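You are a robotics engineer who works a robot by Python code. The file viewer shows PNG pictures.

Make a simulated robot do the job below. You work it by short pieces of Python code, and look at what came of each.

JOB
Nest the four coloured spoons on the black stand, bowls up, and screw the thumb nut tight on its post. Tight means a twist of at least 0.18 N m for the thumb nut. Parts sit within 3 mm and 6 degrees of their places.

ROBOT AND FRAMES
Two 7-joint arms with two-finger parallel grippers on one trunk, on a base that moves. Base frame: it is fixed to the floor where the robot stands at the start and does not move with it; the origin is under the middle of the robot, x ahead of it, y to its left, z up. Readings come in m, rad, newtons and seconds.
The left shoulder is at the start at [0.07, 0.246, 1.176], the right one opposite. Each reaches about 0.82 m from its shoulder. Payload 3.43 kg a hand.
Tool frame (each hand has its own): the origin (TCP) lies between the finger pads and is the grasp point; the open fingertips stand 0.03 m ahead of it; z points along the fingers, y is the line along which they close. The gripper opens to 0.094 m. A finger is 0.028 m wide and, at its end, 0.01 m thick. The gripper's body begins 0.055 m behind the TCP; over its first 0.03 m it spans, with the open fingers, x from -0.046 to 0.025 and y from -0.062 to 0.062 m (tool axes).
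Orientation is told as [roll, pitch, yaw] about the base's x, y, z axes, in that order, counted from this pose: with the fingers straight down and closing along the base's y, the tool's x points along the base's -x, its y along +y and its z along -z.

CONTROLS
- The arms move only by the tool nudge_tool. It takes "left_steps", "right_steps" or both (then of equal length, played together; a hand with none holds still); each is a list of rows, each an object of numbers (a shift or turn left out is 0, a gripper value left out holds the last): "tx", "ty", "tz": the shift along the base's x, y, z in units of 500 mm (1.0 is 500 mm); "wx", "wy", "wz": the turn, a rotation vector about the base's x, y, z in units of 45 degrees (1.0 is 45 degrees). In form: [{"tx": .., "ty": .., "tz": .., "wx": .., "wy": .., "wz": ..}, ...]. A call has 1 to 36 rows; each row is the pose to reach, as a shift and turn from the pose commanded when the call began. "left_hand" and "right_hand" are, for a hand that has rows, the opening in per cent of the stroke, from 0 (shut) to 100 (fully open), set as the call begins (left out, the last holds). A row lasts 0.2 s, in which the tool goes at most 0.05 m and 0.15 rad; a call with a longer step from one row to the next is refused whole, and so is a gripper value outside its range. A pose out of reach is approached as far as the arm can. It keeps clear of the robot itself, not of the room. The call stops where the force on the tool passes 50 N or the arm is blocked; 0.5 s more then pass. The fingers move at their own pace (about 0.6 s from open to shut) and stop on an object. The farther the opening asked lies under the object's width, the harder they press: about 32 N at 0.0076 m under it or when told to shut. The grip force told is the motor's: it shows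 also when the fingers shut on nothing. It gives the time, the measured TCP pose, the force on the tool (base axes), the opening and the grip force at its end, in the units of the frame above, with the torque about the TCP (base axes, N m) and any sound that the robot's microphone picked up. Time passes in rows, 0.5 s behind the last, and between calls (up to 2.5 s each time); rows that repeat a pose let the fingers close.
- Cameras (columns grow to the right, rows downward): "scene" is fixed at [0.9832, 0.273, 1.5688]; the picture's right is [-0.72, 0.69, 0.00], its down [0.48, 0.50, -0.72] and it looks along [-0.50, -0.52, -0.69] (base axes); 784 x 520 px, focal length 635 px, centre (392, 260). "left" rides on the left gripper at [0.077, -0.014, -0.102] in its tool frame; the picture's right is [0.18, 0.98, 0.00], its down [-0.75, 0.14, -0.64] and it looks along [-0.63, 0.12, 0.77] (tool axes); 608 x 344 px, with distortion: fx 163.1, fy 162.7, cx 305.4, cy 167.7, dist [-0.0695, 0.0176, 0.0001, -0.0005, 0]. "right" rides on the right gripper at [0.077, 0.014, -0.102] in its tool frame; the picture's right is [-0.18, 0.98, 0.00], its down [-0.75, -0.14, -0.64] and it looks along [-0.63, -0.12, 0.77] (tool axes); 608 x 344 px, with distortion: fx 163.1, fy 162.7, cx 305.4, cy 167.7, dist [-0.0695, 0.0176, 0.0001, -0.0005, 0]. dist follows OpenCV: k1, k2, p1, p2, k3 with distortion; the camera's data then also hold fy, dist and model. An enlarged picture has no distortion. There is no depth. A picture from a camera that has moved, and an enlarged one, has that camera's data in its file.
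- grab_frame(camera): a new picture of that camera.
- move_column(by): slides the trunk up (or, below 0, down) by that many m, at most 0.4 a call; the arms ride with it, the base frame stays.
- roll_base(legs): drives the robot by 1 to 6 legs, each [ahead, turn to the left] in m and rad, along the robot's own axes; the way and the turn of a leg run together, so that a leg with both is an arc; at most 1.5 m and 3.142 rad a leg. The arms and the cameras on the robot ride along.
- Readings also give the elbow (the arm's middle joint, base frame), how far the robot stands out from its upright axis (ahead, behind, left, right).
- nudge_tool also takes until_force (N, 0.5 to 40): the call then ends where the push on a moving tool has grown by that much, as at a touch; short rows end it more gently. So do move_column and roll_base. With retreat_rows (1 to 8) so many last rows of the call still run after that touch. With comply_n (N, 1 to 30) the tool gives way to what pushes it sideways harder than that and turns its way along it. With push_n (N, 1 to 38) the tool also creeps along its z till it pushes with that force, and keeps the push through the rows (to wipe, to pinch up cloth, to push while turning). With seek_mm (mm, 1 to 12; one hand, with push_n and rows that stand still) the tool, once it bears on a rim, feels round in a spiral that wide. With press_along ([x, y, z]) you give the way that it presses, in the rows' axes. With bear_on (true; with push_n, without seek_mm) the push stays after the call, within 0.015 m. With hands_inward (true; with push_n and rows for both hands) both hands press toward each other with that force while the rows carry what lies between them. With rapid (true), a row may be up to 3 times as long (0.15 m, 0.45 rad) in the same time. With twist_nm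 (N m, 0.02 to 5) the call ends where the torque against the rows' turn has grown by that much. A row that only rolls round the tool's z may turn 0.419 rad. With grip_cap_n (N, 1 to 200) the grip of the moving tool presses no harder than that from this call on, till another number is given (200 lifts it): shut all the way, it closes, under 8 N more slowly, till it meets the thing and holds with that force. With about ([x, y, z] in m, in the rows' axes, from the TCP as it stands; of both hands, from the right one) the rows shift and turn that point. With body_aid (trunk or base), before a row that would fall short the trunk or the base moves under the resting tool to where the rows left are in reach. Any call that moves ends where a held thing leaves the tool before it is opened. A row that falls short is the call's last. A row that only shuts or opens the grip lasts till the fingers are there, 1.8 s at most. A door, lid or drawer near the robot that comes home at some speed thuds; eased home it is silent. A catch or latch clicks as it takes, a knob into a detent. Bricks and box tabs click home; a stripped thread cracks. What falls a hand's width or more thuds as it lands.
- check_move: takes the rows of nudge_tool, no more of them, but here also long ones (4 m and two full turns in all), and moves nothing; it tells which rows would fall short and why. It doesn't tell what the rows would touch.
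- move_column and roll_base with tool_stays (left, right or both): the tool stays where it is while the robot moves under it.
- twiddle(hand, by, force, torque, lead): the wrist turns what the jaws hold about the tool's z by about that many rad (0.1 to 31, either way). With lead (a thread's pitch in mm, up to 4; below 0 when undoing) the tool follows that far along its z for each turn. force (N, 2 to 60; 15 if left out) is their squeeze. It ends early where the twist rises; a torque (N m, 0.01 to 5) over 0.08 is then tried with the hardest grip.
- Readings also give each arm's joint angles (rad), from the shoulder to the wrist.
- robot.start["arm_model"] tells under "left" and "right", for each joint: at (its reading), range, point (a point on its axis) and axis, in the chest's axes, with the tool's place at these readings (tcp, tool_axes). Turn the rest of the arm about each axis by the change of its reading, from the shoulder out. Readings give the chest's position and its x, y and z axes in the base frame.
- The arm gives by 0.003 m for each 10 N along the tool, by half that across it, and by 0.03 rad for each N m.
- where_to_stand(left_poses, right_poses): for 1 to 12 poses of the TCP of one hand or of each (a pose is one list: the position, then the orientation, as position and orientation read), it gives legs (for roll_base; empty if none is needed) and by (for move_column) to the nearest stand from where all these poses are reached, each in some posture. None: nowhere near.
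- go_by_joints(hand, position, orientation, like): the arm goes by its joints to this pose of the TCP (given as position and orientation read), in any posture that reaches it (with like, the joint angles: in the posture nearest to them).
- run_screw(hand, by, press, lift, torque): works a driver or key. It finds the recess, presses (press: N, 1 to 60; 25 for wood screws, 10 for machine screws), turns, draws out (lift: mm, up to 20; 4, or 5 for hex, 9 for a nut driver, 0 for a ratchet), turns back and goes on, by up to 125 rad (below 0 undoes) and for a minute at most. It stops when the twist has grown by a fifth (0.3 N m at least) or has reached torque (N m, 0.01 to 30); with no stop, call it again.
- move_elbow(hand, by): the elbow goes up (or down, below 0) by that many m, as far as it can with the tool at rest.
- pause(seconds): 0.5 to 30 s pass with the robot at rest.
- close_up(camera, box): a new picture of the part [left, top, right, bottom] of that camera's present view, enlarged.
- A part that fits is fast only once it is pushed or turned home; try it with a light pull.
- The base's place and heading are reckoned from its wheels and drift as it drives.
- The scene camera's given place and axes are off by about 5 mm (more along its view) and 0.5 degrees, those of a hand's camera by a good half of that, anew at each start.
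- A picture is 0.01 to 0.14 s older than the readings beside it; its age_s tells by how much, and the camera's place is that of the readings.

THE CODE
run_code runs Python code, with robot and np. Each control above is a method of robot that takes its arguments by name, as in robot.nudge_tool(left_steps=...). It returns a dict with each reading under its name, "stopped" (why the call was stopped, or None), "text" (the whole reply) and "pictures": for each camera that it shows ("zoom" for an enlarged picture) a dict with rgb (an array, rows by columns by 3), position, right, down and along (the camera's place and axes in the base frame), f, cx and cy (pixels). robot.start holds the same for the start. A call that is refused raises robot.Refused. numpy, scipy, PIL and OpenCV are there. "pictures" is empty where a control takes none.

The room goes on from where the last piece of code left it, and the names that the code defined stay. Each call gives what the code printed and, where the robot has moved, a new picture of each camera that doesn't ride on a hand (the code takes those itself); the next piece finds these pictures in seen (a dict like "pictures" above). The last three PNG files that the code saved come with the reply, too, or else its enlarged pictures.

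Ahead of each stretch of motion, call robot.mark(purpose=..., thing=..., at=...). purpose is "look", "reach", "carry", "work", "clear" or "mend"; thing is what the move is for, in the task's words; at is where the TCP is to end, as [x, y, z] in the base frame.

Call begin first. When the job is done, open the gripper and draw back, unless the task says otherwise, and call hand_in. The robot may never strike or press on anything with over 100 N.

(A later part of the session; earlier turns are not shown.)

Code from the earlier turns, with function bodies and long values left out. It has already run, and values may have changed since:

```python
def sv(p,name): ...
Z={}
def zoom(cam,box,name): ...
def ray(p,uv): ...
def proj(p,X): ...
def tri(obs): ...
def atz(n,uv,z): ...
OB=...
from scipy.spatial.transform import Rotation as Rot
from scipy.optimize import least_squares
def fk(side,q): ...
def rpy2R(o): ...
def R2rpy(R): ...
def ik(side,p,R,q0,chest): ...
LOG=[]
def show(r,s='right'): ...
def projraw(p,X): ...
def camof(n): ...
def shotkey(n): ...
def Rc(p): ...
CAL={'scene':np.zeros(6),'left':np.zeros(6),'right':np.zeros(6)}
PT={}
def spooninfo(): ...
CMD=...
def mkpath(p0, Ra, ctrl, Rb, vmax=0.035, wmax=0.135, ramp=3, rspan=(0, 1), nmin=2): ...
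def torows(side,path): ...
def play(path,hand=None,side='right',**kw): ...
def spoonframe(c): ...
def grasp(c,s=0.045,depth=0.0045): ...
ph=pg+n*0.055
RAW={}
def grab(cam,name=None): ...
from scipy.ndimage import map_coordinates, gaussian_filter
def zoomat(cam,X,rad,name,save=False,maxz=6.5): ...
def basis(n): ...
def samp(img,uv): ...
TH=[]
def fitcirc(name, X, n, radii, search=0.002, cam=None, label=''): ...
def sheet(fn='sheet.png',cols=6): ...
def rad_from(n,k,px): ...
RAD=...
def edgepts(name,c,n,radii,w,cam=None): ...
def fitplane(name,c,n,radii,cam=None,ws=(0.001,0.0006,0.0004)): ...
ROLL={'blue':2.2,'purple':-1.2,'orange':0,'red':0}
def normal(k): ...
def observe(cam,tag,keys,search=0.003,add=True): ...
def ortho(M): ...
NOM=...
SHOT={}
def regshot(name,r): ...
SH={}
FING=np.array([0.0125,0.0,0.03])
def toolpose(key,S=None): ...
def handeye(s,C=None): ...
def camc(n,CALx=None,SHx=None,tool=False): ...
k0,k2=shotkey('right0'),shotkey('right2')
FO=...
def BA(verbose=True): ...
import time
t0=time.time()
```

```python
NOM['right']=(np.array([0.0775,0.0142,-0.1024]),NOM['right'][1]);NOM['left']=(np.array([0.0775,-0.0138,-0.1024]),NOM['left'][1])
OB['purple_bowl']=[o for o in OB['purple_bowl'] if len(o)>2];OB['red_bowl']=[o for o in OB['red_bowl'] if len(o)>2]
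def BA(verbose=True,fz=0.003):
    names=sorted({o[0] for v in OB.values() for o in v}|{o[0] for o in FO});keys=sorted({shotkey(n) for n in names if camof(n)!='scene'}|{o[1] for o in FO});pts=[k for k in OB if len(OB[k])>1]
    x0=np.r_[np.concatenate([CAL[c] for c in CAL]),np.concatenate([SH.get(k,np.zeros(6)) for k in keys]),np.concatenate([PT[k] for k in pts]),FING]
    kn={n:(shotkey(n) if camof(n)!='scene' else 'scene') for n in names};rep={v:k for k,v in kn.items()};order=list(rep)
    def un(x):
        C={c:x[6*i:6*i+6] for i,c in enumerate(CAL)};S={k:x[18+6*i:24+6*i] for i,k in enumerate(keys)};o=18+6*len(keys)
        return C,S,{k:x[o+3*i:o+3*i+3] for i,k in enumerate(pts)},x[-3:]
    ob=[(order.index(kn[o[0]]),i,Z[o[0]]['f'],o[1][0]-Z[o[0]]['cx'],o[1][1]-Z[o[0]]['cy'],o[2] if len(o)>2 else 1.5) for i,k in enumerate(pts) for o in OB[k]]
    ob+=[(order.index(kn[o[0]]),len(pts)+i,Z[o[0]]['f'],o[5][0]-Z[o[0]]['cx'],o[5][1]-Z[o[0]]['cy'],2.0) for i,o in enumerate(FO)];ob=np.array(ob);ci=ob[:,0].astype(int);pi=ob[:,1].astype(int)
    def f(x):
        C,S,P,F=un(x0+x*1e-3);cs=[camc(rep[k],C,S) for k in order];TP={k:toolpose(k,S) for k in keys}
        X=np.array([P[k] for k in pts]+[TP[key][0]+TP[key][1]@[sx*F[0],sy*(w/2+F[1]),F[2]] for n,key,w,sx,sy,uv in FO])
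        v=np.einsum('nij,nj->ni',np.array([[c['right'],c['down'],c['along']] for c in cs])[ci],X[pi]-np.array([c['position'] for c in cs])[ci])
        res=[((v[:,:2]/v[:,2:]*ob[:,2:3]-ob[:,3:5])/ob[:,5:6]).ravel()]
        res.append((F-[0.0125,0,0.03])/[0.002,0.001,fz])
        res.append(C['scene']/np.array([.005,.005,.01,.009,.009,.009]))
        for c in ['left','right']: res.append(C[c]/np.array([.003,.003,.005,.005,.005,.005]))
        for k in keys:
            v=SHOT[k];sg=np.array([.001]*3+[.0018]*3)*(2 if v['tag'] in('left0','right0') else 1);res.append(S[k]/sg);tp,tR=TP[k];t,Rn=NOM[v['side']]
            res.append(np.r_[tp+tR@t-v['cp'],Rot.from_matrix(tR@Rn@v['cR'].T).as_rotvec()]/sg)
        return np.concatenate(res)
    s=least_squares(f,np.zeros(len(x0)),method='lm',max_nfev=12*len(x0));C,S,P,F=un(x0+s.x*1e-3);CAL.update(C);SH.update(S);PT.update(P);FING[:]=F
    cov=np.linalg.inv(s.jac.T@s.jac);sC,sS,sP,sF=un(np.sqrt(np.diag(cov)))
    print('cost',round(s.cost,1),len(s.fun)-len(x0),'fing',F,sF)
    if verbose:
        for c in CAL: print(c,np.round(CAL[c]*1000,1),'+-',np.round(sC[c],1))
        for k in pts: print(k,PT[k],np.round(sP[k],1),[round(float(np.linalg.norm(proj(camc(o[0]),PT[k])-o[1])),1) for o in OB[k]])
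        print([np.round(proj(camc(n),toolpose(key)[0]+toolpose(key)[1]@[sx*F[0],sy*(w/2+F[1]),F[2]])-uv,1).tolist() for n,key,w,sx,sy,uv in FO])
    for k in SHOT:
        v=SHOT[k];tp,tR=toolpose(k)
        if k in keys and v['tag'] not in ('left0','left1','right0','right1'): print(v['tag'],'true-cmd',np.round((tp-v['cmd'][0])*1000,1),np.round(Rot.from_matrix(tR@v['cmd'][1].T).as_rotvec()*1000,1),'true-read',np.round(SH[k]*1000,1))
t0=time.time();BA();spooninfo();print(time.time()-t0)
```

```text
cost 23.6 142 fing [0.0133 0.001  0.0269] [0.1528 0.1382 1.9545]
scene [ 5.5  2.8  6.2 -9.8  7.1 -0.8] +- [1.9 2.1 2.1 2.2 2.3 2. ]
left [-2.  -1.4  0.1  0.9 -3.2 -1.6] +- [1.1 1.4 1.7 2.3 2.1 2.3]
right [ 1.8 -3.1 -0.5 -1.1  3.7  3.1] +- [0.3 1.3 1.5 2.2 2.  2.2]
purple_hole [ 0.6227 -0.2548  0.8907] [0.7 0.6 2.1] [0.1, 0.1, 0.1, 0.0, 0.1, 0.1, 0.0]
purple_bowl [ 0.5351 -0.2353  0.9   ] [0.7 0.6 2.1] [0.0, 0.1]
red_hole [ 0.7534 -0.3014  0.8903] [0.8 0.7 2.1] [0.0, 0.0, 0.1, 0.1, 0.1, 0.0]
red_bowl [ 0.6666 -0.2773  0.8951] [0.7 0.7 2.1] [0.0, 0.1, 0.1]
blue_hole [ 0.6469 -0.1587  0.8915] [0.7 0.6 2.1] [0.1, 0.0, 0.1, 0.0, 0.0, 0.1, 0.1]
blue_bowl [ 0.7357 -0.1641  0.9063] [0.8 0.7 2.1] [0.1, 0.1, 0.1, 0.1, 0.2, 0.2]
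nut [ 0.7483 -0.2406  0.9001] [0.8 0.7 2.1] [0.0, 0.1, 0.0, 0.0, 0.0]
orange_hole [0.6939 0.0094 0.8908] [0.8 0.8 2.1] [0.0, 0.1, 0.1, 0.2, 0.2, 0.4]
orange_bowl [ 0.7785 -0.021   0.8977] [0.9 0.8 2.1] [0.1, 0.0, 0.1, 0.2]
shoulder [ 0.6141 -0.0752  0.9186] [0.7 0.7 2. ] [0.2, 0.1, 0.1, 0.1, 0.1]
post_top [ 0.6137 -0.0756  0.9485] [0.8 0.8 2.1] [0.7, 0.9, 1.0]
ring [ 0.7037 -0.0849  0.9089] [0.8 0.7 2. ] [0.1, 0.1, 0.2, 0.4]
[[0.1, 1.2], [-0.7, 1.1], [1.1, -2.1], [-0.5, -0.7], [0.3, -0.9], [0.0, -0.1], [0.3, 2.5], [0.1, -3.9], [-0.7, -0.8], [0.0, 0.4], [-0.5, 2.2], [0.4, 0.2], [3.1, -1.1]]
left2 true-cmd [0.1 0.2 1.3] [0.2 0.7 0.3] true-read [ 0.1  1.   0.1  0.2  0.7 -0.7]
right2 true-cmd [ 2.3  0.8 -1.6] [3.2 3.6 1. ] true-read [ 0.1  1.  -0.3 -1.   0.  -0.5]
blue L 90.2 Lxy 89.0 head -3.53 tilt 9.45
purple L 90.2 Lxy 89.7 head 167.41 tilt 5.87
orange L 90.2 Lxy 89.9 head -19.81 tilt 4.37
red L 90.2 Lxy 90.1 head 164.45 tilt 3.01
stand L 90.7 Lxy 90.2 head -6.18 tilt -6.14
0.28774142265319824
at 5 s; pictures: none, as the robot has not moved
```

```python
def grasp(c,s=0.045,depth=0.0045):
    u,y,n=spoonframe(c);return PT[c+'_hole']+u*s+n*(FING[2]-depth),np.array([-u,y,-n]).T,n
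def corrected(key,p,R):
    tp,tR=toolpose(key);cp,cR=SHOT[key]['cmd'];return p+(cp-tp),cR@tR.T@R
pg,Rg,n=grasp('blue',depth=0.006);pc,Rcmd=corrected(k2,pg,Rg);print(pg,pc,R2rpy(Rcmd))
robot.mark(purpose='reach',thing='blue spoon (1 tbsp)',at=pg.tolist())
r=play(mkpath(*CMD['right'],[pc+n*0.02,pc],Rcmd,vmax=0.02,ramp=2))
def shot(tag,r,save=False):
    grab('right');Z['right'+tag]=RAW['right'];regshot('right'+tag,r);grab('left')
    if save: sv(RAW['right'],'right'+tag+'.png')
    return shotkey('right'+tag)
k3=shot('3',r);print(RAW['left']['position'],Z['left2']['position'])
observe('right','3',['blue_hole','red_hole','red_bowl','orange_hole','orange_bowl','ring','nut','purple_hole'],search=0.004);sheet();BA()
zoomat('right',[PT['blue_hole'],PT['blue_bowl']],0.015,'r3_blue',True);
tp,tR=toolpose(k3);print('hole in tool',tR.T@(PT['blue_hole']-tp),'bowl',tR.T@(PT['blue_bowl']-tp))
```

```text
[ 0.6878 -0.1612  0.9195] [ 0.6855 -0.162   0.9211] [-0.003  -0.1687 -0.062 ]
t 6.6 stop None pos [0.6871, -0.1597, 0.9212] ori [-0.003, -0.168, -0.063] F [-0.2, 0.5, 0.6] T [-0.01, -0.02, 0.02] w 0.028 gf 0.1
   cmd [ 0.6855 -0.162   0.9211] [-0.003  -0.1687 -0.062 ] rows 5 []
[0.4834 0.1872 1.1882] [0.4832 0.1874 1.1883]
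r3_blue_hole [ 0.08  1.11 -0.04] [ 3.44 10.57] 0.81
r3_red_hole [0.13 1.52 0.01] [ 3.35 10.49] 0.66
r3_red_bowl [0.11 1.36 0.01] [10.58  8.27] 0.82
r3_orange_hole [-0.11  1.35 -0.04] [ 3.42 10.6 ] 0.82
r3_orange_bowl [-0.14  1.29 -0.04] [12.82 10.46] 0.71
r3_ring [0.   1.32 0.  ] [21.12 16.13] 0.9
r3_nut [ 0.03 -3.31  0.  ] [3.32] 0.02
r3_purple_hole [ 0.19  1.18 -0.02] [ 3.43 10.55] 0.84
cost 28.2 162 fing [0.0133 0.001  0.0272] [0.1518 0.136  1.9427]
scene [  5.7   2.3   6.6 -10.5   7.2  -1.7] +- [1.8 2.  1.9 2.1 2.2 1.8]
left [-2.1 -1.4 -0.1  0.9 -2.2 -1.4] +- [1.  1.4 1.7 2.2 2.  2.3]
right [ 1.7 -3.3 -0.2 -1.1  4.4  3. ] +- [0.3 1.3 1.4 2.  1.8 2.2]
purple_hole [ 0.6226 -0.2544  0.8907] [0.6 0.5 2. ] [0.1, 0.1, 0.1, 0.0, 0.1, 0.1, 0.1, 0.1]
purple_bowl [ 0.5351 -0.2349  0.8999] [0.6 0.5 2.1] [0.0, 0.1]
red_hole [ 0.7532 -0.3009  0.8902] [0.7 0.6 2. ] [0.0, 0.1, 0.2, 0.0, 0.1, 0.1, 0.1]
red_bowl [ 0.6665 -0.2768  0.8949] [0.6 0.5 2. ] [0.1, 0.1, 0.1, 0.0]
blue_hole [ 0.6468 -0.1583  0.8915] [0.6 0.5 2. ] [0.1, 0.1, 0.1, 0.0, 0.0, 0.0, 0.1, 0.2]
blue_bowl [ 0.7355 -0.1637  0.9063] [0.6 0.5 2. ] [0.1, 0.1, 0.1, 0.1, 0.2, 0.3]
nut [ 0.7481 -0.2401  0.9001] [0.6 0.6 2. ] [0.0, 0.1, 0.0, 0.0, 0.0]
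orange_hole [0.6936 0.0097 0.891 ] [0.7 0.7 2. ] [0.0, 0.1, 0.1, 0.2, 0.2, 0.3, 0.1]
orange_bowl [ 0.7781 -0.0207  0.8978] [0.8 0.7 2. ] [0.0, 0.1, 0.2, 0.3, 0.2]
shoulder [ 0.6139 -0.0748  0.9187] [0.6 0.5 2. ] [0.2, 0.1, 0.0, 0.1, 0.1]
post_top [ 0.6135 -0.0754  0.9486] [0.7 0.6 2.1] [0.7, 0.8, 1.0]
ring [ 0.7035 -0.0845  0.9091] [0.6 0.5 2. ] [0.1, 0.0, 0.4, 0.4, 0.3]
[[0.1, 1.1], [-0.6, 1.0], [1.0, -1.8], [-0.5, -0.7], [0.3, -0.9], [0.0, -0.1], [0.4, 2.5], [0.1, -3.9], [-0.7, -0.8], [0.0, 0.5], [-0.6, 2.2], [0.3, 0.2], [3.1, -1.1]]
left2 true-cmd [0.1 0.2 1.4] [0.2 0.7 0.3] true-read [ 0.1  1.   0.2  0.2  0.7 -0.7]
right2 true-cmd [ 2.1  1.2 -1.4] [3.5 4.1 0.9] true-read [-0.1  1.3 -0.1 -0.7  0.5 -0.6]
right3 true-cmd [1.3 1.5 0.4] [ 0.   0.8 -2.6] true-read [-0.3 -0.8  0.3 -0.   0.1 -1.6]
hole in tool [ 0.0445 -0.0003  0.0229] bowl [-0.0456  0.      0.0232]
at 7 s; pictures: scene, sheet.png, r3_blue.png
```

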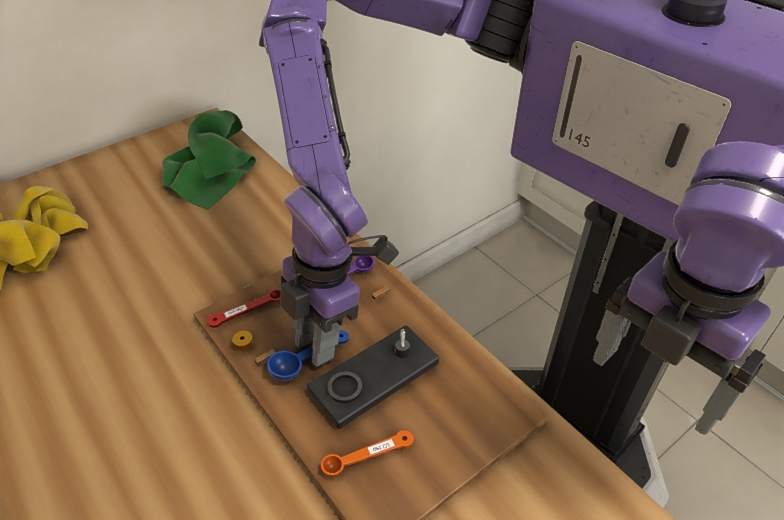

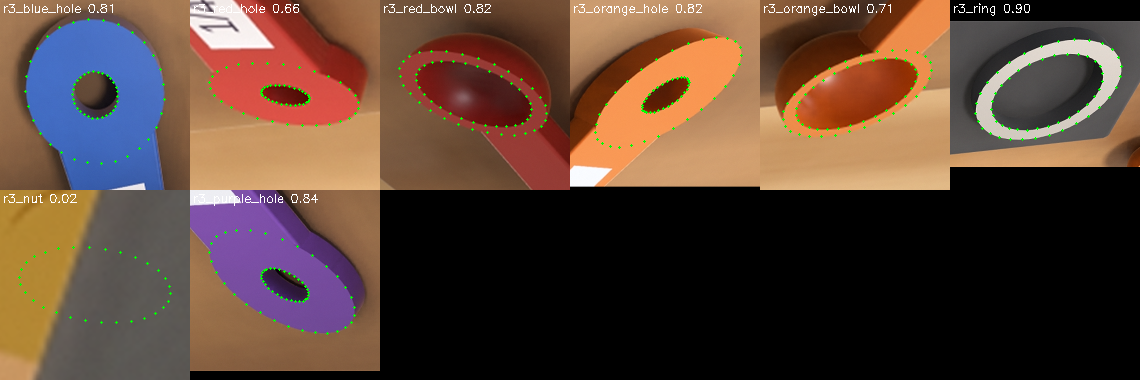

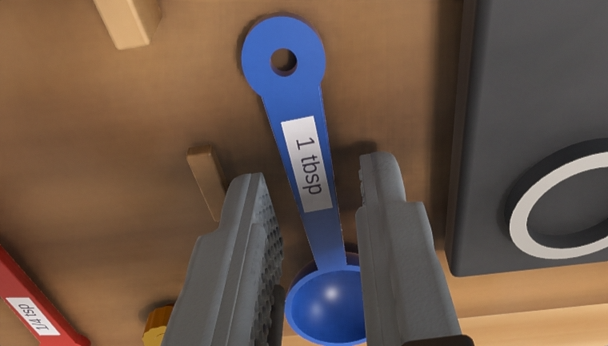

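```python
r=play([tuple(CMD['right'])],hand=0,grip_cap_n=22)
k4=shot('4',r)
def held(c,tag,guess,n0=(0,0,-1.),save=False):
    # the held spoon's hole in the tool frame, from the hand camera
    k=c+'_hole';nm='r'+tag+'_held';tp,tR=toolpose(shotkey('right'+tag));zoomat('right',tp+tR@guess,0.015,nm,save);ct=camc(nm,tool=True)
    uv,cc,rr,inl=fitcirc(nm,guess,n0,RAD[k],0.003,cam=ct)
    sc=RAD[k][1]/rr[1];print('held hole',cc,rr*1000,round(inl,2),'by size',ct['position']+(cc-ct['position'])*sc)
    return nm,uv,cc,rr
print(fitcirc('r3_blue_hole',[0.0445,-0.0003,0.0229],[0,0,-1],RAD['blue_hole'],0.001,cam=camc('r3_blue_hole',tool=True)))
h=held('blue','4',np.array([0.0445,0,0.0229]));sheet()
zoomat('right',[PT['blue_hole'],PT['blue_bowl']],0.015,'r4_blue',True);
def leftshot(tag,r):
    Z['left'+tag]=RAW['left']
    if shotkey('left'+tag) not in SHOT: regshot('left'+tag,r);SH[shotkey('left'+tag)]=SH[shotkey('left2')].copy()
leftshot('4',r)
zoomat('left',[PT['blue_hole'],PT['blue_bowl']],0.015,'l4_blue',True);
```

```text
t 7.7 stop None pos [0.6875, -0.1597, 0.9214] ori [-0.003, -0.168, -0.063] F [0.2, 0.2, 0.1] T [0.0, 0.02, -0.02] w 0.0123 gf 21.5
   cmd [ 0.6855 -0.162   0.9211] [-0.003  -0.1687 -0.062 ] rows 1 []
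(array([312.6001, 191.1356]), array([ 0.0445, -0.0003,  0.0229]), array([0.0034, 0.0106]), np.float64(0.7277777777777777))
held hole [0.0444 0.0002 0.0229] [ 3.453  10.6346] 0.82 by size [0.0443 0.0001 0.0232]
at 8 s; pictures: scene, sheet.png, r4_blue.png, l4_blue.png
```

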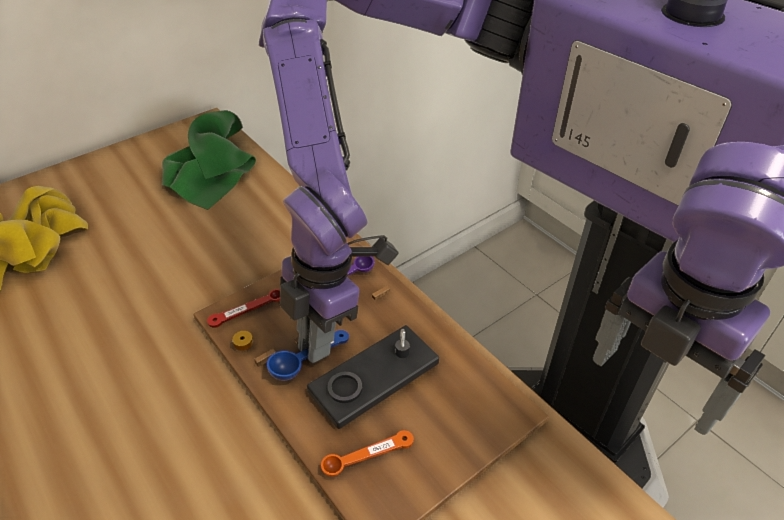

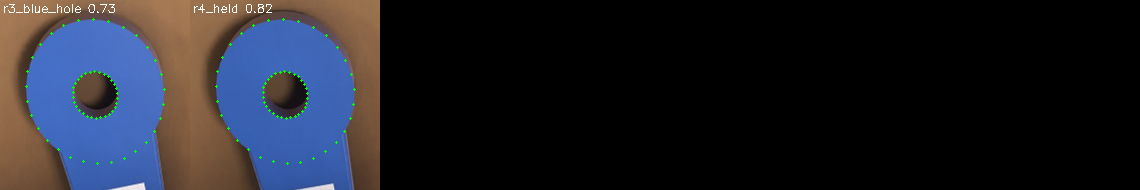

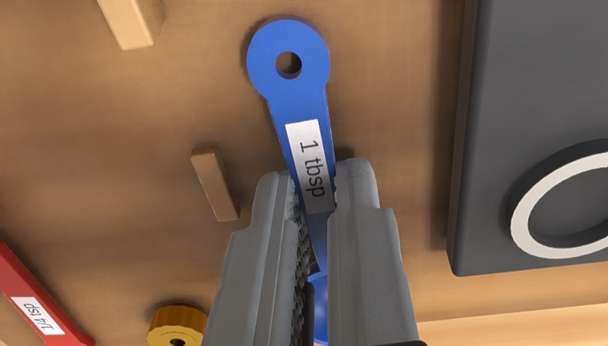

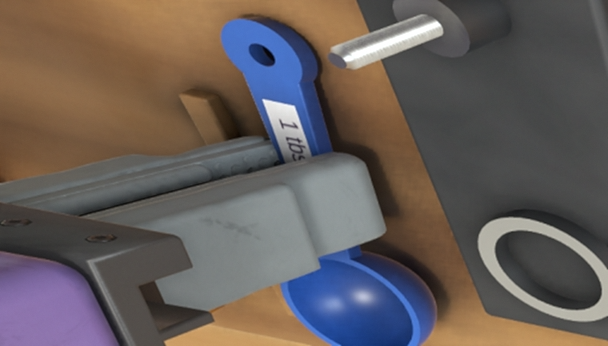

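```python
RAD['post_top']=[0.002]
uv,c,rr,inl=fitcirc('l2_blue',PT['post_top'],[0,0,1],[0.002],0.001);print(uv,c,rr,inl);OB['post_top'].append(('l2_blue',uv,0.4));TH.clear()
def standR(dyaw=0):
    v=PT['ring']-PT['shoulder'];return rpy2R([0,0,np.arctan2(v[1],v[0])+dyaw])
HOLE=np.array([0.0444,0.0002,0.023]);OFF=np.array([0.0016,0.0013,0.0])
Rs=standR();tgt=np.r_[PT['shoulder'][:2],0.9595]-Rs@HOLE;fin=np.r_[PT['shoulder'][:2],PT['shoulder'][2]+0.005]-Rs@HOLE
p0=CMD['right'][0];path=mkpath(*CMD['right'],[p0+[0,0,0.085],tgt-OFF+[0,0,0.035],tgt-OFF],Rs,vmax=0.022)
print(np.array([p+R@HOLE for p,R in path]))
robot.mark(purpose='carry',thing='blue spoon (1 tbsp)',at=fin.tolist())
r=play(path)
k5=shot('5',r);leftshot('5',r)
observe('right','5',['red_hole','red_bowl','orange_hole','orange_bowl','nut','purple_hole','shoulder'],search=0.004);BA(False)
h=held('blue','5',HOLE);tp,tR=toolpose(k5);Hw=tp+tR@h[2];print('hole world',Hw,'post',PT['post_top'],PT['shoulder'])
zoomat('left',[Hw,PT['shoulder'],Hw+Rs@[-0.09,0,0]],0.02,'l5_all',True);zoomat('right',[Hw,Hw+Rs@[-0.05,0,0]],0.025,'r5_all',True)
sheet()
```

```text
[314.1008  96.887 ] [ 0.6137 -0.0746  0.9486] [0.0019] 0.9444444444444444
[[ 0.6456 -0.1593  0.8946]
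 [ 0.6452 -0.1585  0.9053]
 [ 0.6435 -0.1549  0.9228]
 [ 0.6401 -0.1465  0.9425]
 [ 0.6349 -0.1334  0.9591]
 [ 0.6283 -0.1164  0.9708]
 [ 0.6207 -0.0968  0.9756]
 [ 0.6146 -0.0814  0.9709]
 [ 0.6125 -0.0765  0.9627]
 [ 0.6123 -0.0761  0.9595]]
t 10.2 stop None pos [0.6562, -0.0818, 0.9829] ori [0.003, 0.004, -0.107] F [-0.1, -0.3, 0.4] T [0.04, 0.0, 0.0] w 0.0123 gf 20.7
   cmd [ 0.6564 -0.0811  0.9825] [ 0.      0.     -0.1071] rows 10 []
r5_red_hole [ 0.73 -1.83 -0.06] [ 3.33 10.52] 0.76
r5_red_bowl [ 0.72 -2.15 -0.07] [10.62  8.29] 0.84
r5_orange_hole [ 0.63 -1.39  0.08] [ 3.41 10.62] 0.87
r5_orange_bowl [ 0.58 -1.52  0.08] [12.83 10.43] 0.89
r5_nut [ 0.78 -1.9   0.  ] [3.2] 0.93
r5_purple_hole [ 0.66 -2.42 -0.07] [ 3.41 10.59] 0.84
r5_shoulder [ 0.52 -1.89  0.  ] [9.08] 0.48
cost 34.4 182 fing [0.0133 0.001  0.027 ] [0.1513 0.1352 1.8511]
left2 true-cmd [0.1 0.1 1.5] [0.3 0.7 0.4] true-read [ 0.1  0.9  0.3  0.3  0.7 -0.6]
right2 true-cmd [ 2.   1.  -1.3] [3.6 4.4 0.9] true-read [-0.2  1.1  0.  -0.6  0.8 -0.6]
right3 true-cmd [1.1 1.3 0.5] [ 0.1  1.2 -2.5] true-read [-0.4 -1.   0.4  0.1  0.4 -1.6]
right5 true-cmd [-0.9  0.7 -0.2] [ 2.8  1.  -0.5] true-read [-0.7  1.4 -0.6 -0.6 -2.6 -0.6]
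held hole [0.0443 0.0001 0.023 ] [ 3.4627 10.6294] 0.71 by size [0.0442 0.0001 0.0234]
hole world [ 0.6114 -0.0754  0.9594] post [ 0.6137 -0.0752  0.9486] [ 0.6138 -0.0751  0.9191]
at 10 s; pictures: scene, l5_all.png, r5_all.png, sheet.png
```

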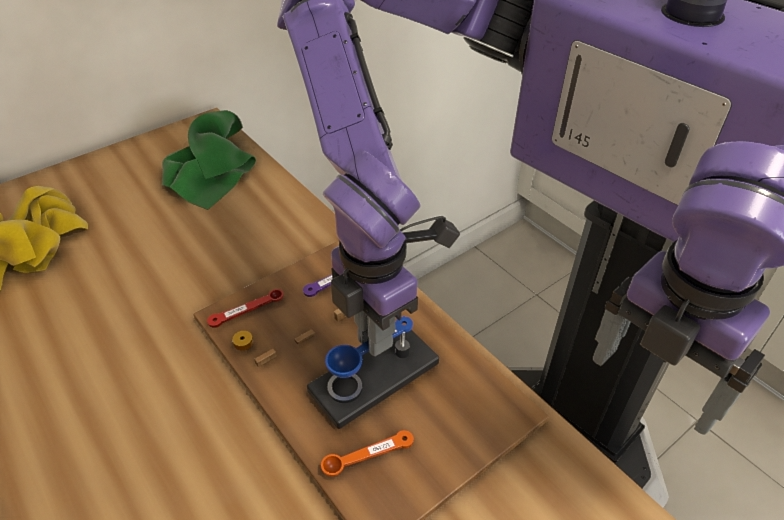

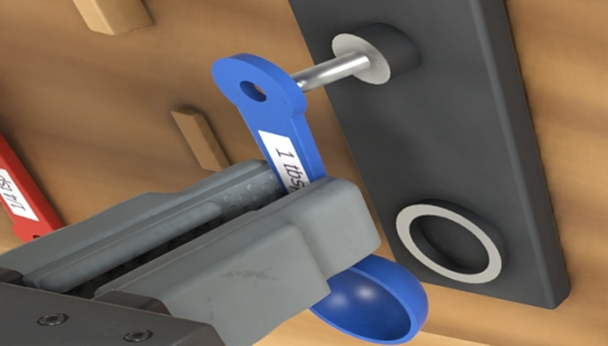

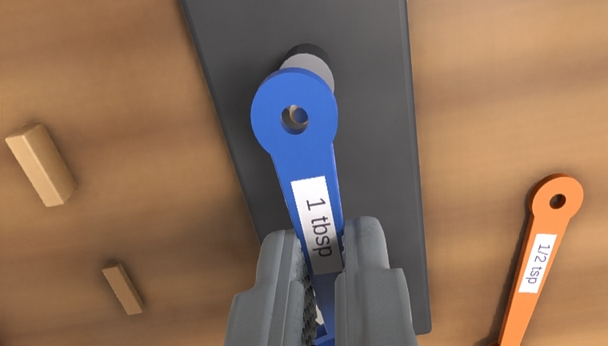

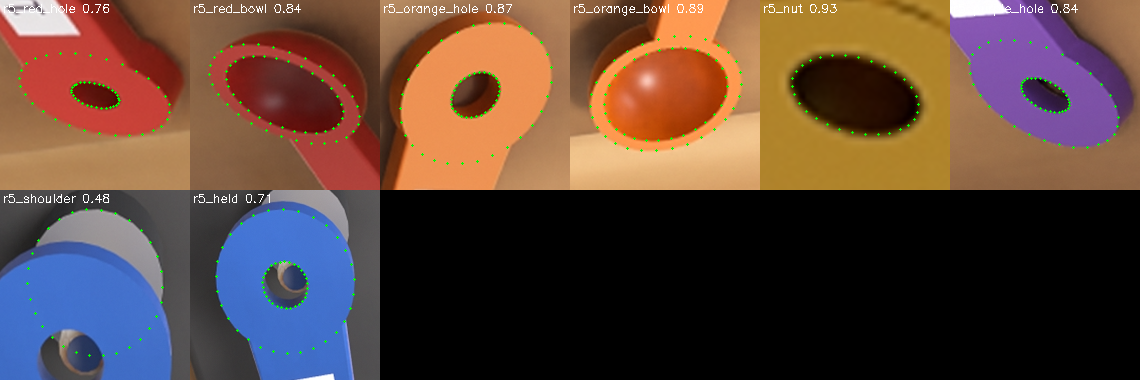

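```python
def tric(obs):
    A=np.zeros((3,3));b=np.zeros(3);Rr=[]
    for n,uv in obs:
        o,d=ray(camc(n),uv);M=np.eye(3)-np.outer(d,d);A+=M;b+=M@o;Rr.append((o,M))
    X=np.linalg.solve(A,b);return X,[round(float(np.linalg.norm(M@(X-o)))*1000,2) for o,M in Rr]
def locate(tag,X,radii,cams=('scene','left','right'),n=(0,0,1.),search=0.003,mininl=0.3):
    ob=[]
    for cam in cams:
        nm=cam[0]+tag
        if zoomat(cam,X,max(radii)+0.006,nm) is None: continue
        uv,c,rr,inl=fitcirc(nm,X,n,radii,search);print(' ',nm,np.round((c-X)*1000,2),np.round(rr*1000,2),round(inl,2))
        if inl>mininl: ob.append((nm,uv))
    if len(ob)>1:
        P,e=tric(ob);print(tag,P,e);return P
ringL=locate('5_ring',PT['ring'],RAD['ring'],('scene','left'))
H3=locate('5_h',Hw,RAD['blue_hole']);print((H3-PT['post_top'])*1000)
B3=locate('5_b',Hw+Rs@[-0.09,0,0],RAD['blue_bowl'],('scene','left'));
if B3 is not None: v=B3-H3;print(v,np.degrees(np.arctan2(v[1],v[0])))
sheet()
```

```text
s5_ring [ 0.03 -0.01  0.  ] [21.03 16.07] 0.81
  l5_ring [-0.23 -0.01  0.  ] [21.11 16.01] 0.94
5_ring [ 0.7032 -0.0849  0.9091] [0.03, 0.03]
  s5_h [-0.53 -0.51  0.  ] [ 3.42 10.53] 0.74
  l5_h [ 0.19 -0.94  0.  ] [ 3.41 10.57] 0.76
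  r5_h [ 0.03 -0.05  0.  ] [ 3.47 10.64] 0.73
5_h [ 0.6113 -0.0755  0.9601] [0.08, 0.09, 0.11]
[-2.4867 -0.2724 11.5568]
  s5_b [-0.06 -0.8   0.  ] [21.44 19.11] 0.77
  l5_b [-0.15 -0.7   0.  ] [21.13 18.85] 0.54
5_b [ 0.7008 -0.0859  0.9593] [0.02, 0.02]
[ 0.0896 -0.0104 -0.0008] -6.617214848848353
at 10 s; pictures: sheet.png
```

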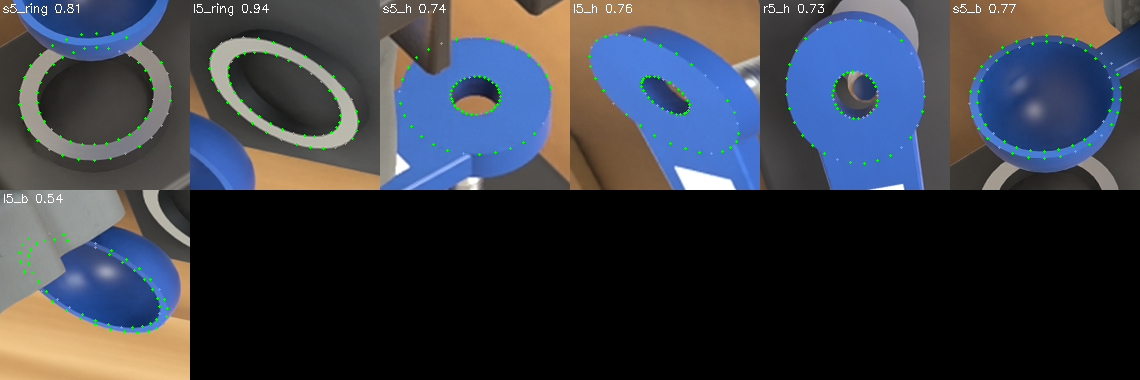

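```python
def aimhole(Hnow,Htgt,dyaw=0,dpitch=0):
    p,R=CMD['right'];dR=Rot.from_rotvec([0,0,dyaw]).as_matrix()@Rot.from_rotvec(R[:,1]*dpitch).as_matrix();R2=dR@R
    return p+(np.array(Htgt)-Hnow)+R@HOLE-R2@HOLE,R2
POST=(PT['post_top'][:2]+PT['shoulder'][:2])/2
p2,R2=aimhole(H3,np.r_[POST,PT['post_top'][2]+0.0058],np.radians(0.4))
p0=CMD['right'][0]
r=play(mkpath(*CMD['right'],[np.r_[p2[:2],p0[2]-0.001],p2],R2,vmax=0.004,ramp=1))
k6=shot('6',r);leftshot('6',r)
H3=locate('6_h',np.r_[POST,PT['post_top'][2]+0.0058],RAD['blue_hole'],('scene','left'));print((H3-PT['post_top'])*1000)
h=held('blue','6',HOLE,save=True);sheet()
```

```text
t 11.1 stop None pos [0.6597, -0.0809, 0.9774] ori [0.003, 0.002, -0.099] F [0.4, 0.6, -0.5] T [0.02, 0.01, -0.05] w 0.0123 gf 20.9
   cmd [ 0.659  -0.0804  0.9767] [ 0.      0.     -0.1001] rows 3 []
  s6_h [-0.03  0.1   0.  ] [ 3.39 10.54] 0.73
  l6_h [ 1.45 -0.56  0.  ] [ 3.41 10.58] 0.74
6_h [ 0.6145 -0.0743  0.9556] [0.01, 0.01]
[0.7593 0.9041 7.0715]
held hole [0.0443 0.0001 0.023 ] [ 3.4676 10.6272] 0.75 by size [0.0442 0.0001 0.0234]
at 11 s; pictures: scene, r6_held.png, sheet.png
```

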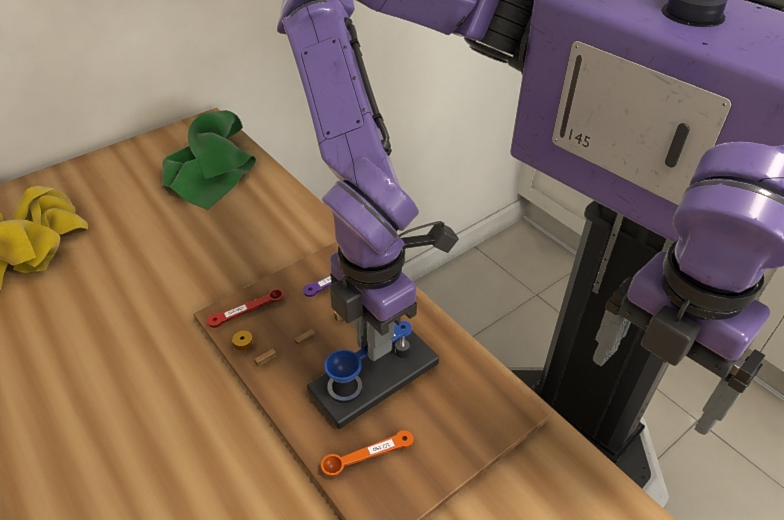

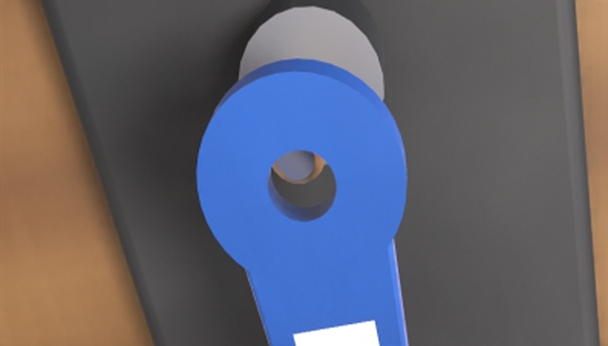

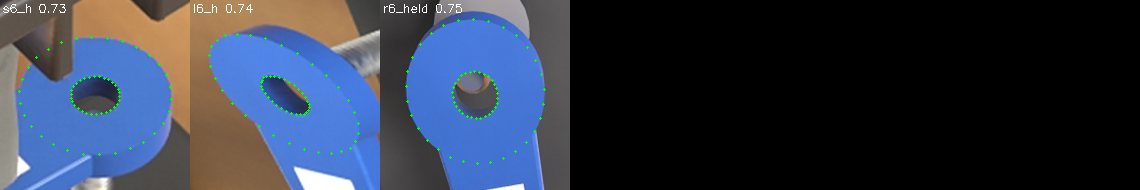

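```python
def thread(dxy,dz,first=0.001,F=3.5):
    p0,R=CMD['right'];zs=[first,first+0.002,first+0.0045,first+0.008]
    zs=[z for z in zs if z<dz-0.001]
    n=int(np.ceil((dz-zs[-1])/0.0045));zs+=list(np.linspace(zs[-1],dz,n+1)[1:])
    return play([(p0+[dxy[0],dxy[1],-z],R) for z in zs],until_force=F)
r=thread([-0.0005,-0.0008],H3[2]-(PT['shoulder'][2]+0.0053))
k7=shot('7',r);leftshot('7',r)
h=held('blue','7',HOLE,save=True);tp,tR=toolpose(k7);Hw=tp+tR@h[2]
H3=locate('7_h',Hw,RAD['blue_hole'],('scene','left'))
B3=locate('7_b',Hw+Rs@[-0.09,0,0],RAD['blue_bowl'],('scene','left'));sheet()
zoomat('left',[Hw,PT['post_top'],Hw+Rs@[-0.09,0,0]],0.02,'l7_all',True);
```

```text
t 13.5 stop None pos [0.6597, -0.0817, 0.9445] ori [0.003, 0.0, -0.099] F [0.0, 0.0, 2.3] T [-0.01, 0.0, -0.04] w 0.0122 gf 20.6
   cmd [ 0.6585 -0.0812  0.9455] [ 0.      0.     -0.1001] rows 9 []
held hole [0.0445 0.0003 0.023 ] [ 3.5487 10.6144] 0.4 by size [0.0444 0.0003 0.0235]
  s7_h [-2.6  -0.08  0.  ] [ 3.3  10.61] 0.37
  l7_h [ 0.09 -1.3   0.  ] [ 3.39 10.63] 0.54
7_h [ 0.6143 -0.0756  0.9241] [0.05, 0.05]
  s7_b [-2.22 -0.83  0.  ] [21.5  19.16] 0.9
  l7_b [ 1.05 -2.05  0.  ] [21.55 19.2 ] 0.59
7_b [ 0.7038 -0.0859  0.9241] [0.02, 0.02]
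at 13 s; pictures: scene, r7_held.png, sheet.png, l7_all.png
```

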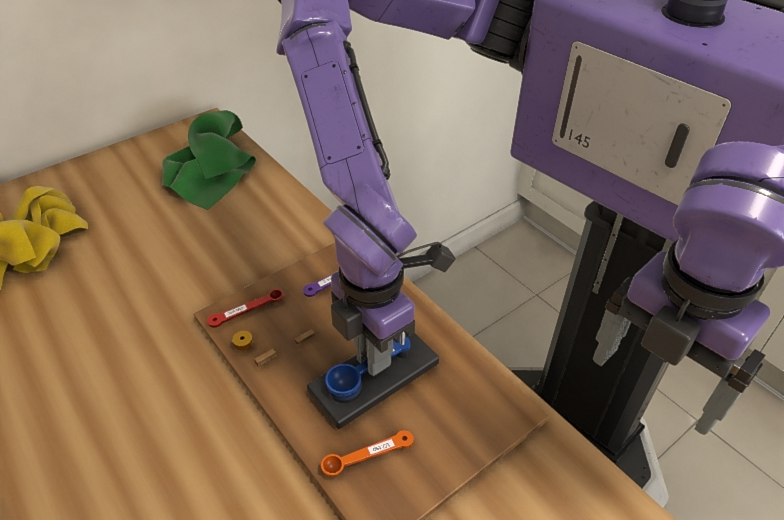

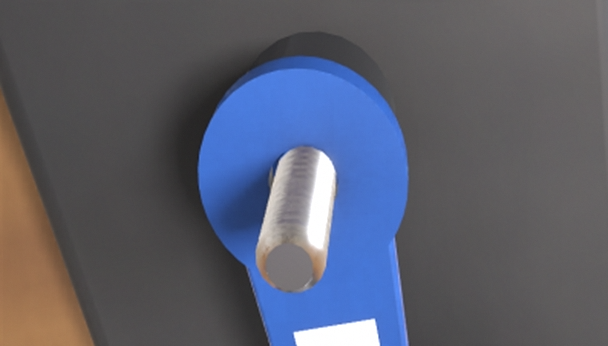

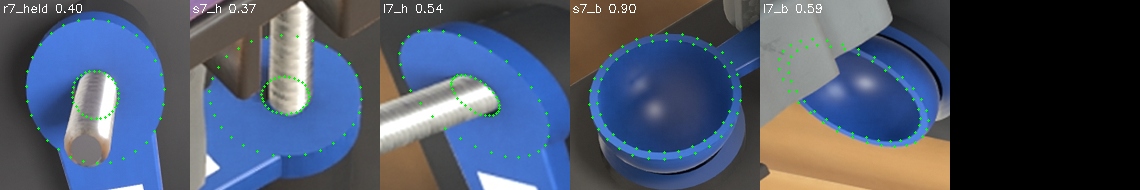

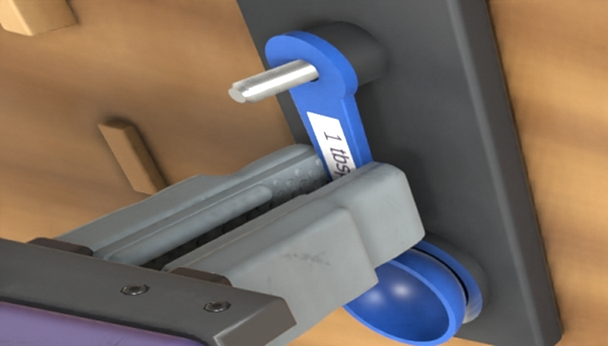

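```python
def release(thing,hand=30):
    robot.mark(purpose='clear',thing=thing,at=CMD['right'][0].tolist())
    return play([tuple(CMD['right'])],hand=hand)
OFF=np.array([0.0003,0.0011,0.0])
pg,Rg,n=grasp('purple',depth=0.0045);p0=CMD['right'][0];ph=pg+n*0.016-OFF
path=mkpath(*CMD['right'],[p0+[0,0,0.08],p0+[0,-0.02,0.10],ph+n*0.12,ph+n*0.06,ph],Rg,vmax=0.022,wmax=0.148,rspan=(0.08,0.9),ramp=2)
print(np.array([np.r_[p,np.degrees(R2rpy(R))] for p,R in path]));ck=robot.check_move(right_steps=torows('right',path));print(ck['text'])
if 'every row is in reach' in ck['text'] and R2rpy(path[10][1])[2]>0:
    r=release('blue spoon (1 tbsp)')
    robot.mark(purpose='reach',thing='purple spoon (1 tsp)',at=pg.tolist())
    r=play(path);print(r['right_joint angles'])
    k8=shot('8',r,True);leftshot('8',r)
    observe('right','8',['purple_hole','purple_bowl','red_bowl'],search=0.004);BA()
    tp,tR=toolpose(k8);print('hole in tool',tR.T@(PT['purple_hole']-tp),'bowl',tR.T@(PT['purple_bowl']-tp))
    Hb=locate('8_h',H3,RAD['blue_hole'],('scene','left'));Bb=locate('8_b',B3,RAD['blue_bowl'],('scene','left'));sheet()
```

```text
[[  0.6585  -0.0813   0.9508   0.       0.      -5.7366]
 [  0.6583  -0.0821   0.9666   0.       0.      -5.7366]
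 [  0.6574  -0.0861   0.9873   0.0818  -0.006   -4.1404]
 [  0.655   -0.0942   1.0034   0.4668  -0.0656   3.4434]
 [  0.6523  -0.1021   1.0121   0.8673  -0.1855  11.582 ]
 [  0.6496  -0.1098   1.0179   1.2467  -0.3608  19.7196]
 [  0.6468  -0.1176   1.0221   1.5976  -0.5881  27.8561]
 [  0.6438  -0.1254   1.0252   1.9127  -0.8628  35.9915]
 [  0.6408  -0.1332   1.0275   2.1859  -1.1793  44.126 ]
 [  0.6377  -0.141    1.0291   2.4115  -1.5312  52.2601]
 [  0.6345  -0.1488   1.0301   2.5851  -1.9115  60.3943]
 [  0.6313  -0.1566   1.0306   2.7031  -2.3126  68.5293]
 [  0.628   -0.1644   1.0305   2.7632  -2.7263  76.6661]
 [  0.6247  -0.1722   1.03     2.764   -3.1443  84.8055]
 [  0.6213  -0.1799   1.0289   2.7055  -3.5582  92.9483]
 [  0.6179  -0.1875   1.0274   2.5888  -3.9597 101.0953]
 [  0.6145  -0.1951   1.0252   2.4162  -4.3406 109.2472]
 [  0.6111  -0.2025   1.0225   2.1911  -4.6933 117.4044]
 [  0.6076  -0.2099   1.019    1.9179  -5.0105 125.5669]
 [  0.604   -0.217    1.0147   1.6021  -5.2858 133.7346]
 [  0.6004  -0.2241   1.0093   1.25    -5.5137 141.9072]
 [  0.5967  -0.2309   1.0022   0.8689  -5.6894 150.0838]
 [  0.5927  -0.2376   0.9924   0.4664  -5.8093 158.2635]
 [  0.5881  -0.244    0.9755   0.08    -5.8687 165.8765]
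 [  0.5847  -0.2467   0.9549   0.      -5.8746 167.4367]
 [  0.5829  -0.2468   0.9391   0.      -5.8746 167.4367]
 [  0.5823  -0.2467   0.9339   0.      -5.8746 167.4367]]
every row is in reach
t 14.0 stop None pos [0.6599, -0.0817, 0.9441] ori [0.003, 0.002, -0.099] F [-1.1, 1.0, -0.1] T [-0.03, 0.0, 0.0] w 0.0282 gf 0.1
   cmd [ 0.6585 -0.0812  0.9455] [ 0.      0.     -0.1001] rows 1 []
t 19.9 stop None pos [0.5851, -0.2466, 0.9345] ori [0.003, -0.103, 2.923] F [0.2, -0.2, 0.4] T [0.01, -0.01, -0.01] w 0.0282 gf 0.0
   cmd [ 0.5823 -0.2467  0.9339] [ 0.     -0.1025  2.9223] rows 27 []
[1.644, 1.182, 1.333, 2.129, -1.004, -1.751, -1.445]
r8_purple_hole [ 2.35 -0.31 -0.25] [ 3.43 10.56] 0.82
r8_purple_bowl [ 2.18 -0.27 -0.23] [15.62 13.27] 0.59
r8_red_bowl [ 2.39 -0.46 -0.13] [10.61  8.32] 0.74
cost 38.3 194 fing [0.0133 0.001  0.0281] [0.1499 0.1341 1.737 ]
scene [  5.3   2.9   7.6 -10.6   7.   -2. ] +- [1.5 1.8 1.8 1.8 1.8 1.6]
left [-2.6 -2.   0.7  0.7 -1.7 -1.7] +- [0.9 1.3 1.5 1.8 1.9 2.1]
right [ 1.6 -3.9  0.7 -1.5  5.   2.7] +- [0.3 1.1 1.3 1.5 1.7 1.9]
purple_hole [ 0.623  -0.2546  0.8898] [0.4 0.4 1.8] [0.1, 0.1, 0.1, 0.0, 0.1, 0.1, 0.0, 0.2, 0.3, 0.2]
purple_bowl [ 0.5355 -0.2352  0.8991] [0.4 0.4 1.8] [0.1, 0.1, 0.1]
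red_hole [ 0.7536 -0.301   0.8894] [0.5 0.5 1.8] [0.1, 0.1, 0.1, 0.0, 0.2, 0.1, 0.1, 0.1]
red_bowl [ 0.6669 -0.2771  0.894 ] [0.4 0.4 1.8] [0.2, 0.1, 0.2, 0.1, 0.3, 0.1]
blue_hole [ 0.6471 -0.1586  0.8906] [0.4 0.4 1.8] [0.2, 0.0, 0.1, 0.0, 0.0, 0.1, 0.1, 0.2]
blue_bowl [ 0.7358 -0.1639  0.9054] [0.4 0.4 1.8] [0.1, 0.1, 0.1, 0.1, 0.2, 0.2]
nut [ 0.7484 -0.2403  0.8992] [0.5 0.4 1.8] [0.1, 0.1, 0.0, 0.1, 0.0, 0.2]
orange_hole [0.6939 0.0094 0.8902] [0.5 0.5 1.8] [0.0, 0.1, 0.1, 0.2, 0.2, 0.3, 0.0, 0.1]
orange_bowl [ 0.7784 -0.021   0.8969] [0.6 0.5 1.8] [0.0, 0.1, 0.2, 0.4, 0.2, 0.1]
shoulder [ 0.6142 -0.0752  0.9179] [0.4 0.4 1.7] [0.2, 0.1, 0.0, 0.1, 0.0]
post_top [ 0.6141 -0.0753  0.9474] [0.4 0.5 1.8] [1.8, 2.3, 0.6, 0.2]
ring [ 0.7037 -0.0848  0.9082] [0.4 0.4 1.8] [0.1, 0.1, 0.4, 0.4, 0.3]
[[0.3, 1.1], [-0.4, 1.0], [1.0, -1.7], [-0.7, -0.8], [0.2, -1.0], [0.2, -0.2], [1.0, 2.1], [0.6, -4.3], [-0.6, -1.3], [0.1, 0.1], [-0.5, 2.0], [0.1, -0.0], [2.9, -1.3]]
left2 true-cmd [0.  0.1 1.5] [0.2 0.7 0.4] true-read [ 0.   0.9  0.3  0.2  0.7 -0.6]
right2 true-cmd [ 2.1  1.  -1.2] [3.6 4.3 0.8] true-read [-0.   1.1  0.1 -0.6  0.7 -0.7]
right3 true-cmd [1.3 1.3 0.5] [ 0.1  1.1 -2.7] true-read [-0.3 -1.   0.4  0.1  0.4 -1.7]
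right5 true-cmd [-0.7  0.6 -0.1] [ 2.8  0.9 -0.6] true-read [-0.5  1.3 -0.5 -0.6 -2.7 -0.7]
right8 true-cmd [1.  0.2 0.7] [-1.7  0.1  1.1] true-read [-1.7  0.1  0.1  1.1 -1.   0.1]
hole in tool [ 0.0448 -0.0007  0.0404] bowl [-0.0453 -0.0007  0.0404]
  s8_h [1.06 0.56 0.  ] [ 3.34 10.51] 0.42
  l8_h [-0.36  1.2   0.  ] [ 3.3  10.49] 0.52
8_h [ 0.6146 -0.0758  0.9227] [0.03, 0.03]
  s8_b [0.92 0.64 0.  ] [21.37 19.06] 0.92
  l8_b [-0.88  1.25  0.  ] [21.29 18.97] 0.89
8_b [ 0.7041 -0.0861  0.9227] [0.02, 0.02]
at 20 s; pictures: scene, right8.png, sheet.png
```

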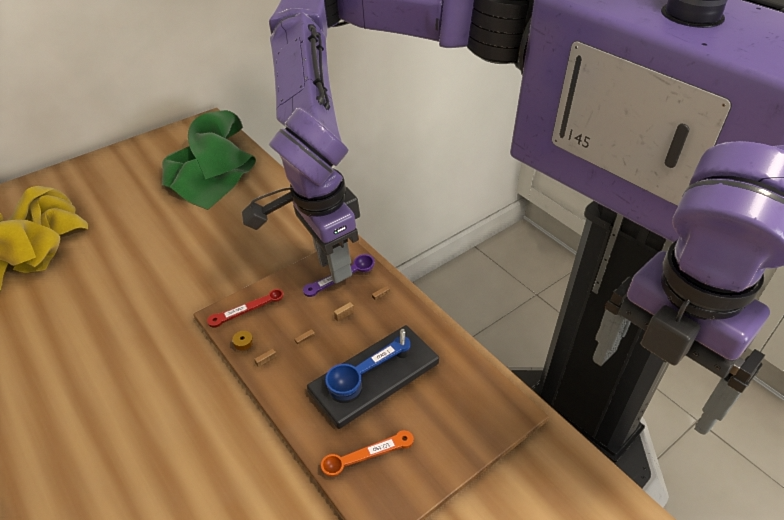

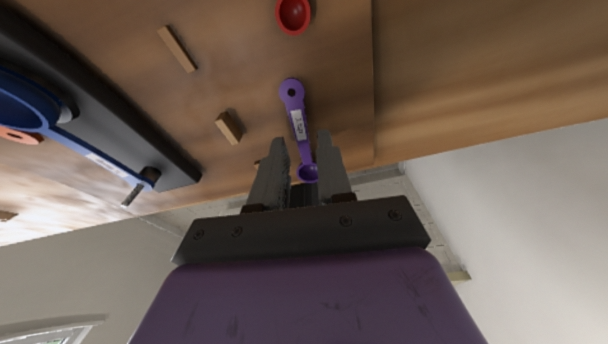

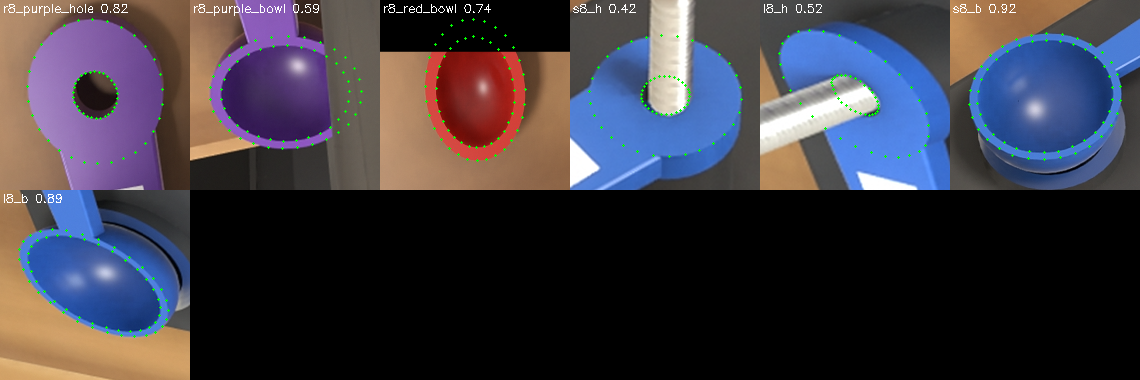

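```python
def pick(c,key,tag,depth=0.0045,others=(),s=0.045):
    pg,Rg,n=grasp(c,s=s,depth=depth);pc,Rcmd=corrected(key,pg,Rg)
    r=play(mkpath(*CMD['right'],[pc+n*0.006,pc],Rcmd,vmax=0.009,ramp=1.5))
    k=shot(tag,r);observe('right',tag,[c+'_hole']+list(others),search=0.004);BA(False)
    tp,tR=toolpose(k);ht=tR.T@(PT[c+'_hole']-tp);bt=tR.T@(PT[c+'_bowl']-tp);dep=FING[2]-(ht[2]+bt[2])/2;print('hole in tool',ht,'bowl',bt,'depth',dep)
    if 0.0035<dep<0.0058 and abs(ht[1])<0.002:
        r=play([tuple(CMD['right'])],hand=0,grip_cap_n=22);shot(tag+'c',r);leftshot(tag+'c',r)
        h=held(c,tag+'c',ht*[1,0,1]);zoomat('right',[PT[c+'_hole'],PT[c+'_bowl']],0.015,'r'+tag+'c_all',True);sheet();return h[2]
    sheet()
HOLE=pick('purple',k8,'9',others=['purple_bowl'])
```

```text
t 21.1 stop None pos [0.5829, -0.2463, 0.9169] ori [0.003, -0.103, 2.923] F [1.4, -0.2, -0.3] T [0.03, -0.01, 0.0] w 0.0282 gf 0.0
   cmd [ 0.5806 -0.2457  0.9172] [-0.0017 -0.1027  2.9221] rows 4 []
r9_purple_hole [ 0.26 -0.82 -0.03] [ 3.44 10.55] 0.79
r9_purple_bowl [ 0.09 -0.7  -0.01] [15.64 13.27] 0.53
cost 40.4 204 fing [0.0134 0.001  0.0279] [0.1493 0.1336 1.6891]
left2 true-cmd [0.  0.1 1.4] [0.2 0.7 0.4] true-read [ 0.   0.9  0.2  0.2  0.7 -0.6]
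right2 true-cmd [ 2.1  0.8 -1.2] [3.6 4.3 0.7] true-read [-0.1  1.   0.1 -0.6  0.7 -0.8]
right3 true-cmd [1.3 1.1 0.5] [ 0.1  1.1 -2.7] true-read [-0.3 -1.2  0.4  0.   0.4 -1.8]
right5 true-cmd [-0.7  0.5 -0.1] [ 2.8  0.9 -0.7] true-read [-0.5  1.2 -0.5 -0.6 -2.7 -0.8]
right8 true-cmd [0.9 0.  0.8] [-1.8  0.3  0.7] true-read [-1.8 -0.1  0.2  1.  -0.8 -0.3]
right9 true-cmd [ 1.8 -0.1 -0.4] [-3.6  1.1  1.2] true-read [-0.5  0.6 -0.1  0.9 -0.3 -0.1]
hole in tool [0.044  0.0001 0.0224] bowl [-0.0461  0.      0.0223] depth 0.005586743292486686
t 22.6 stop None pos [0.5826, -0.2458, 0.9164] ori [0.003, -0.103, 2.923] F [0.1, -0.1, -0.3] T [0.0, 0.02, 0.01] w 0.0127 gf 18.6
   cmd [ 0.5806 -0.2457  0.9172] [-0.0017 -0.1027  2.9221] rows 1 []
held hole [ 0.0441 -0.0003  0.0224] [ 3.435  10.5388] 0.65 by size [ 0.0437 -0.0005  0.0238]
at 23 s; pictures: scene, r9c_all.png, sheet.png
```

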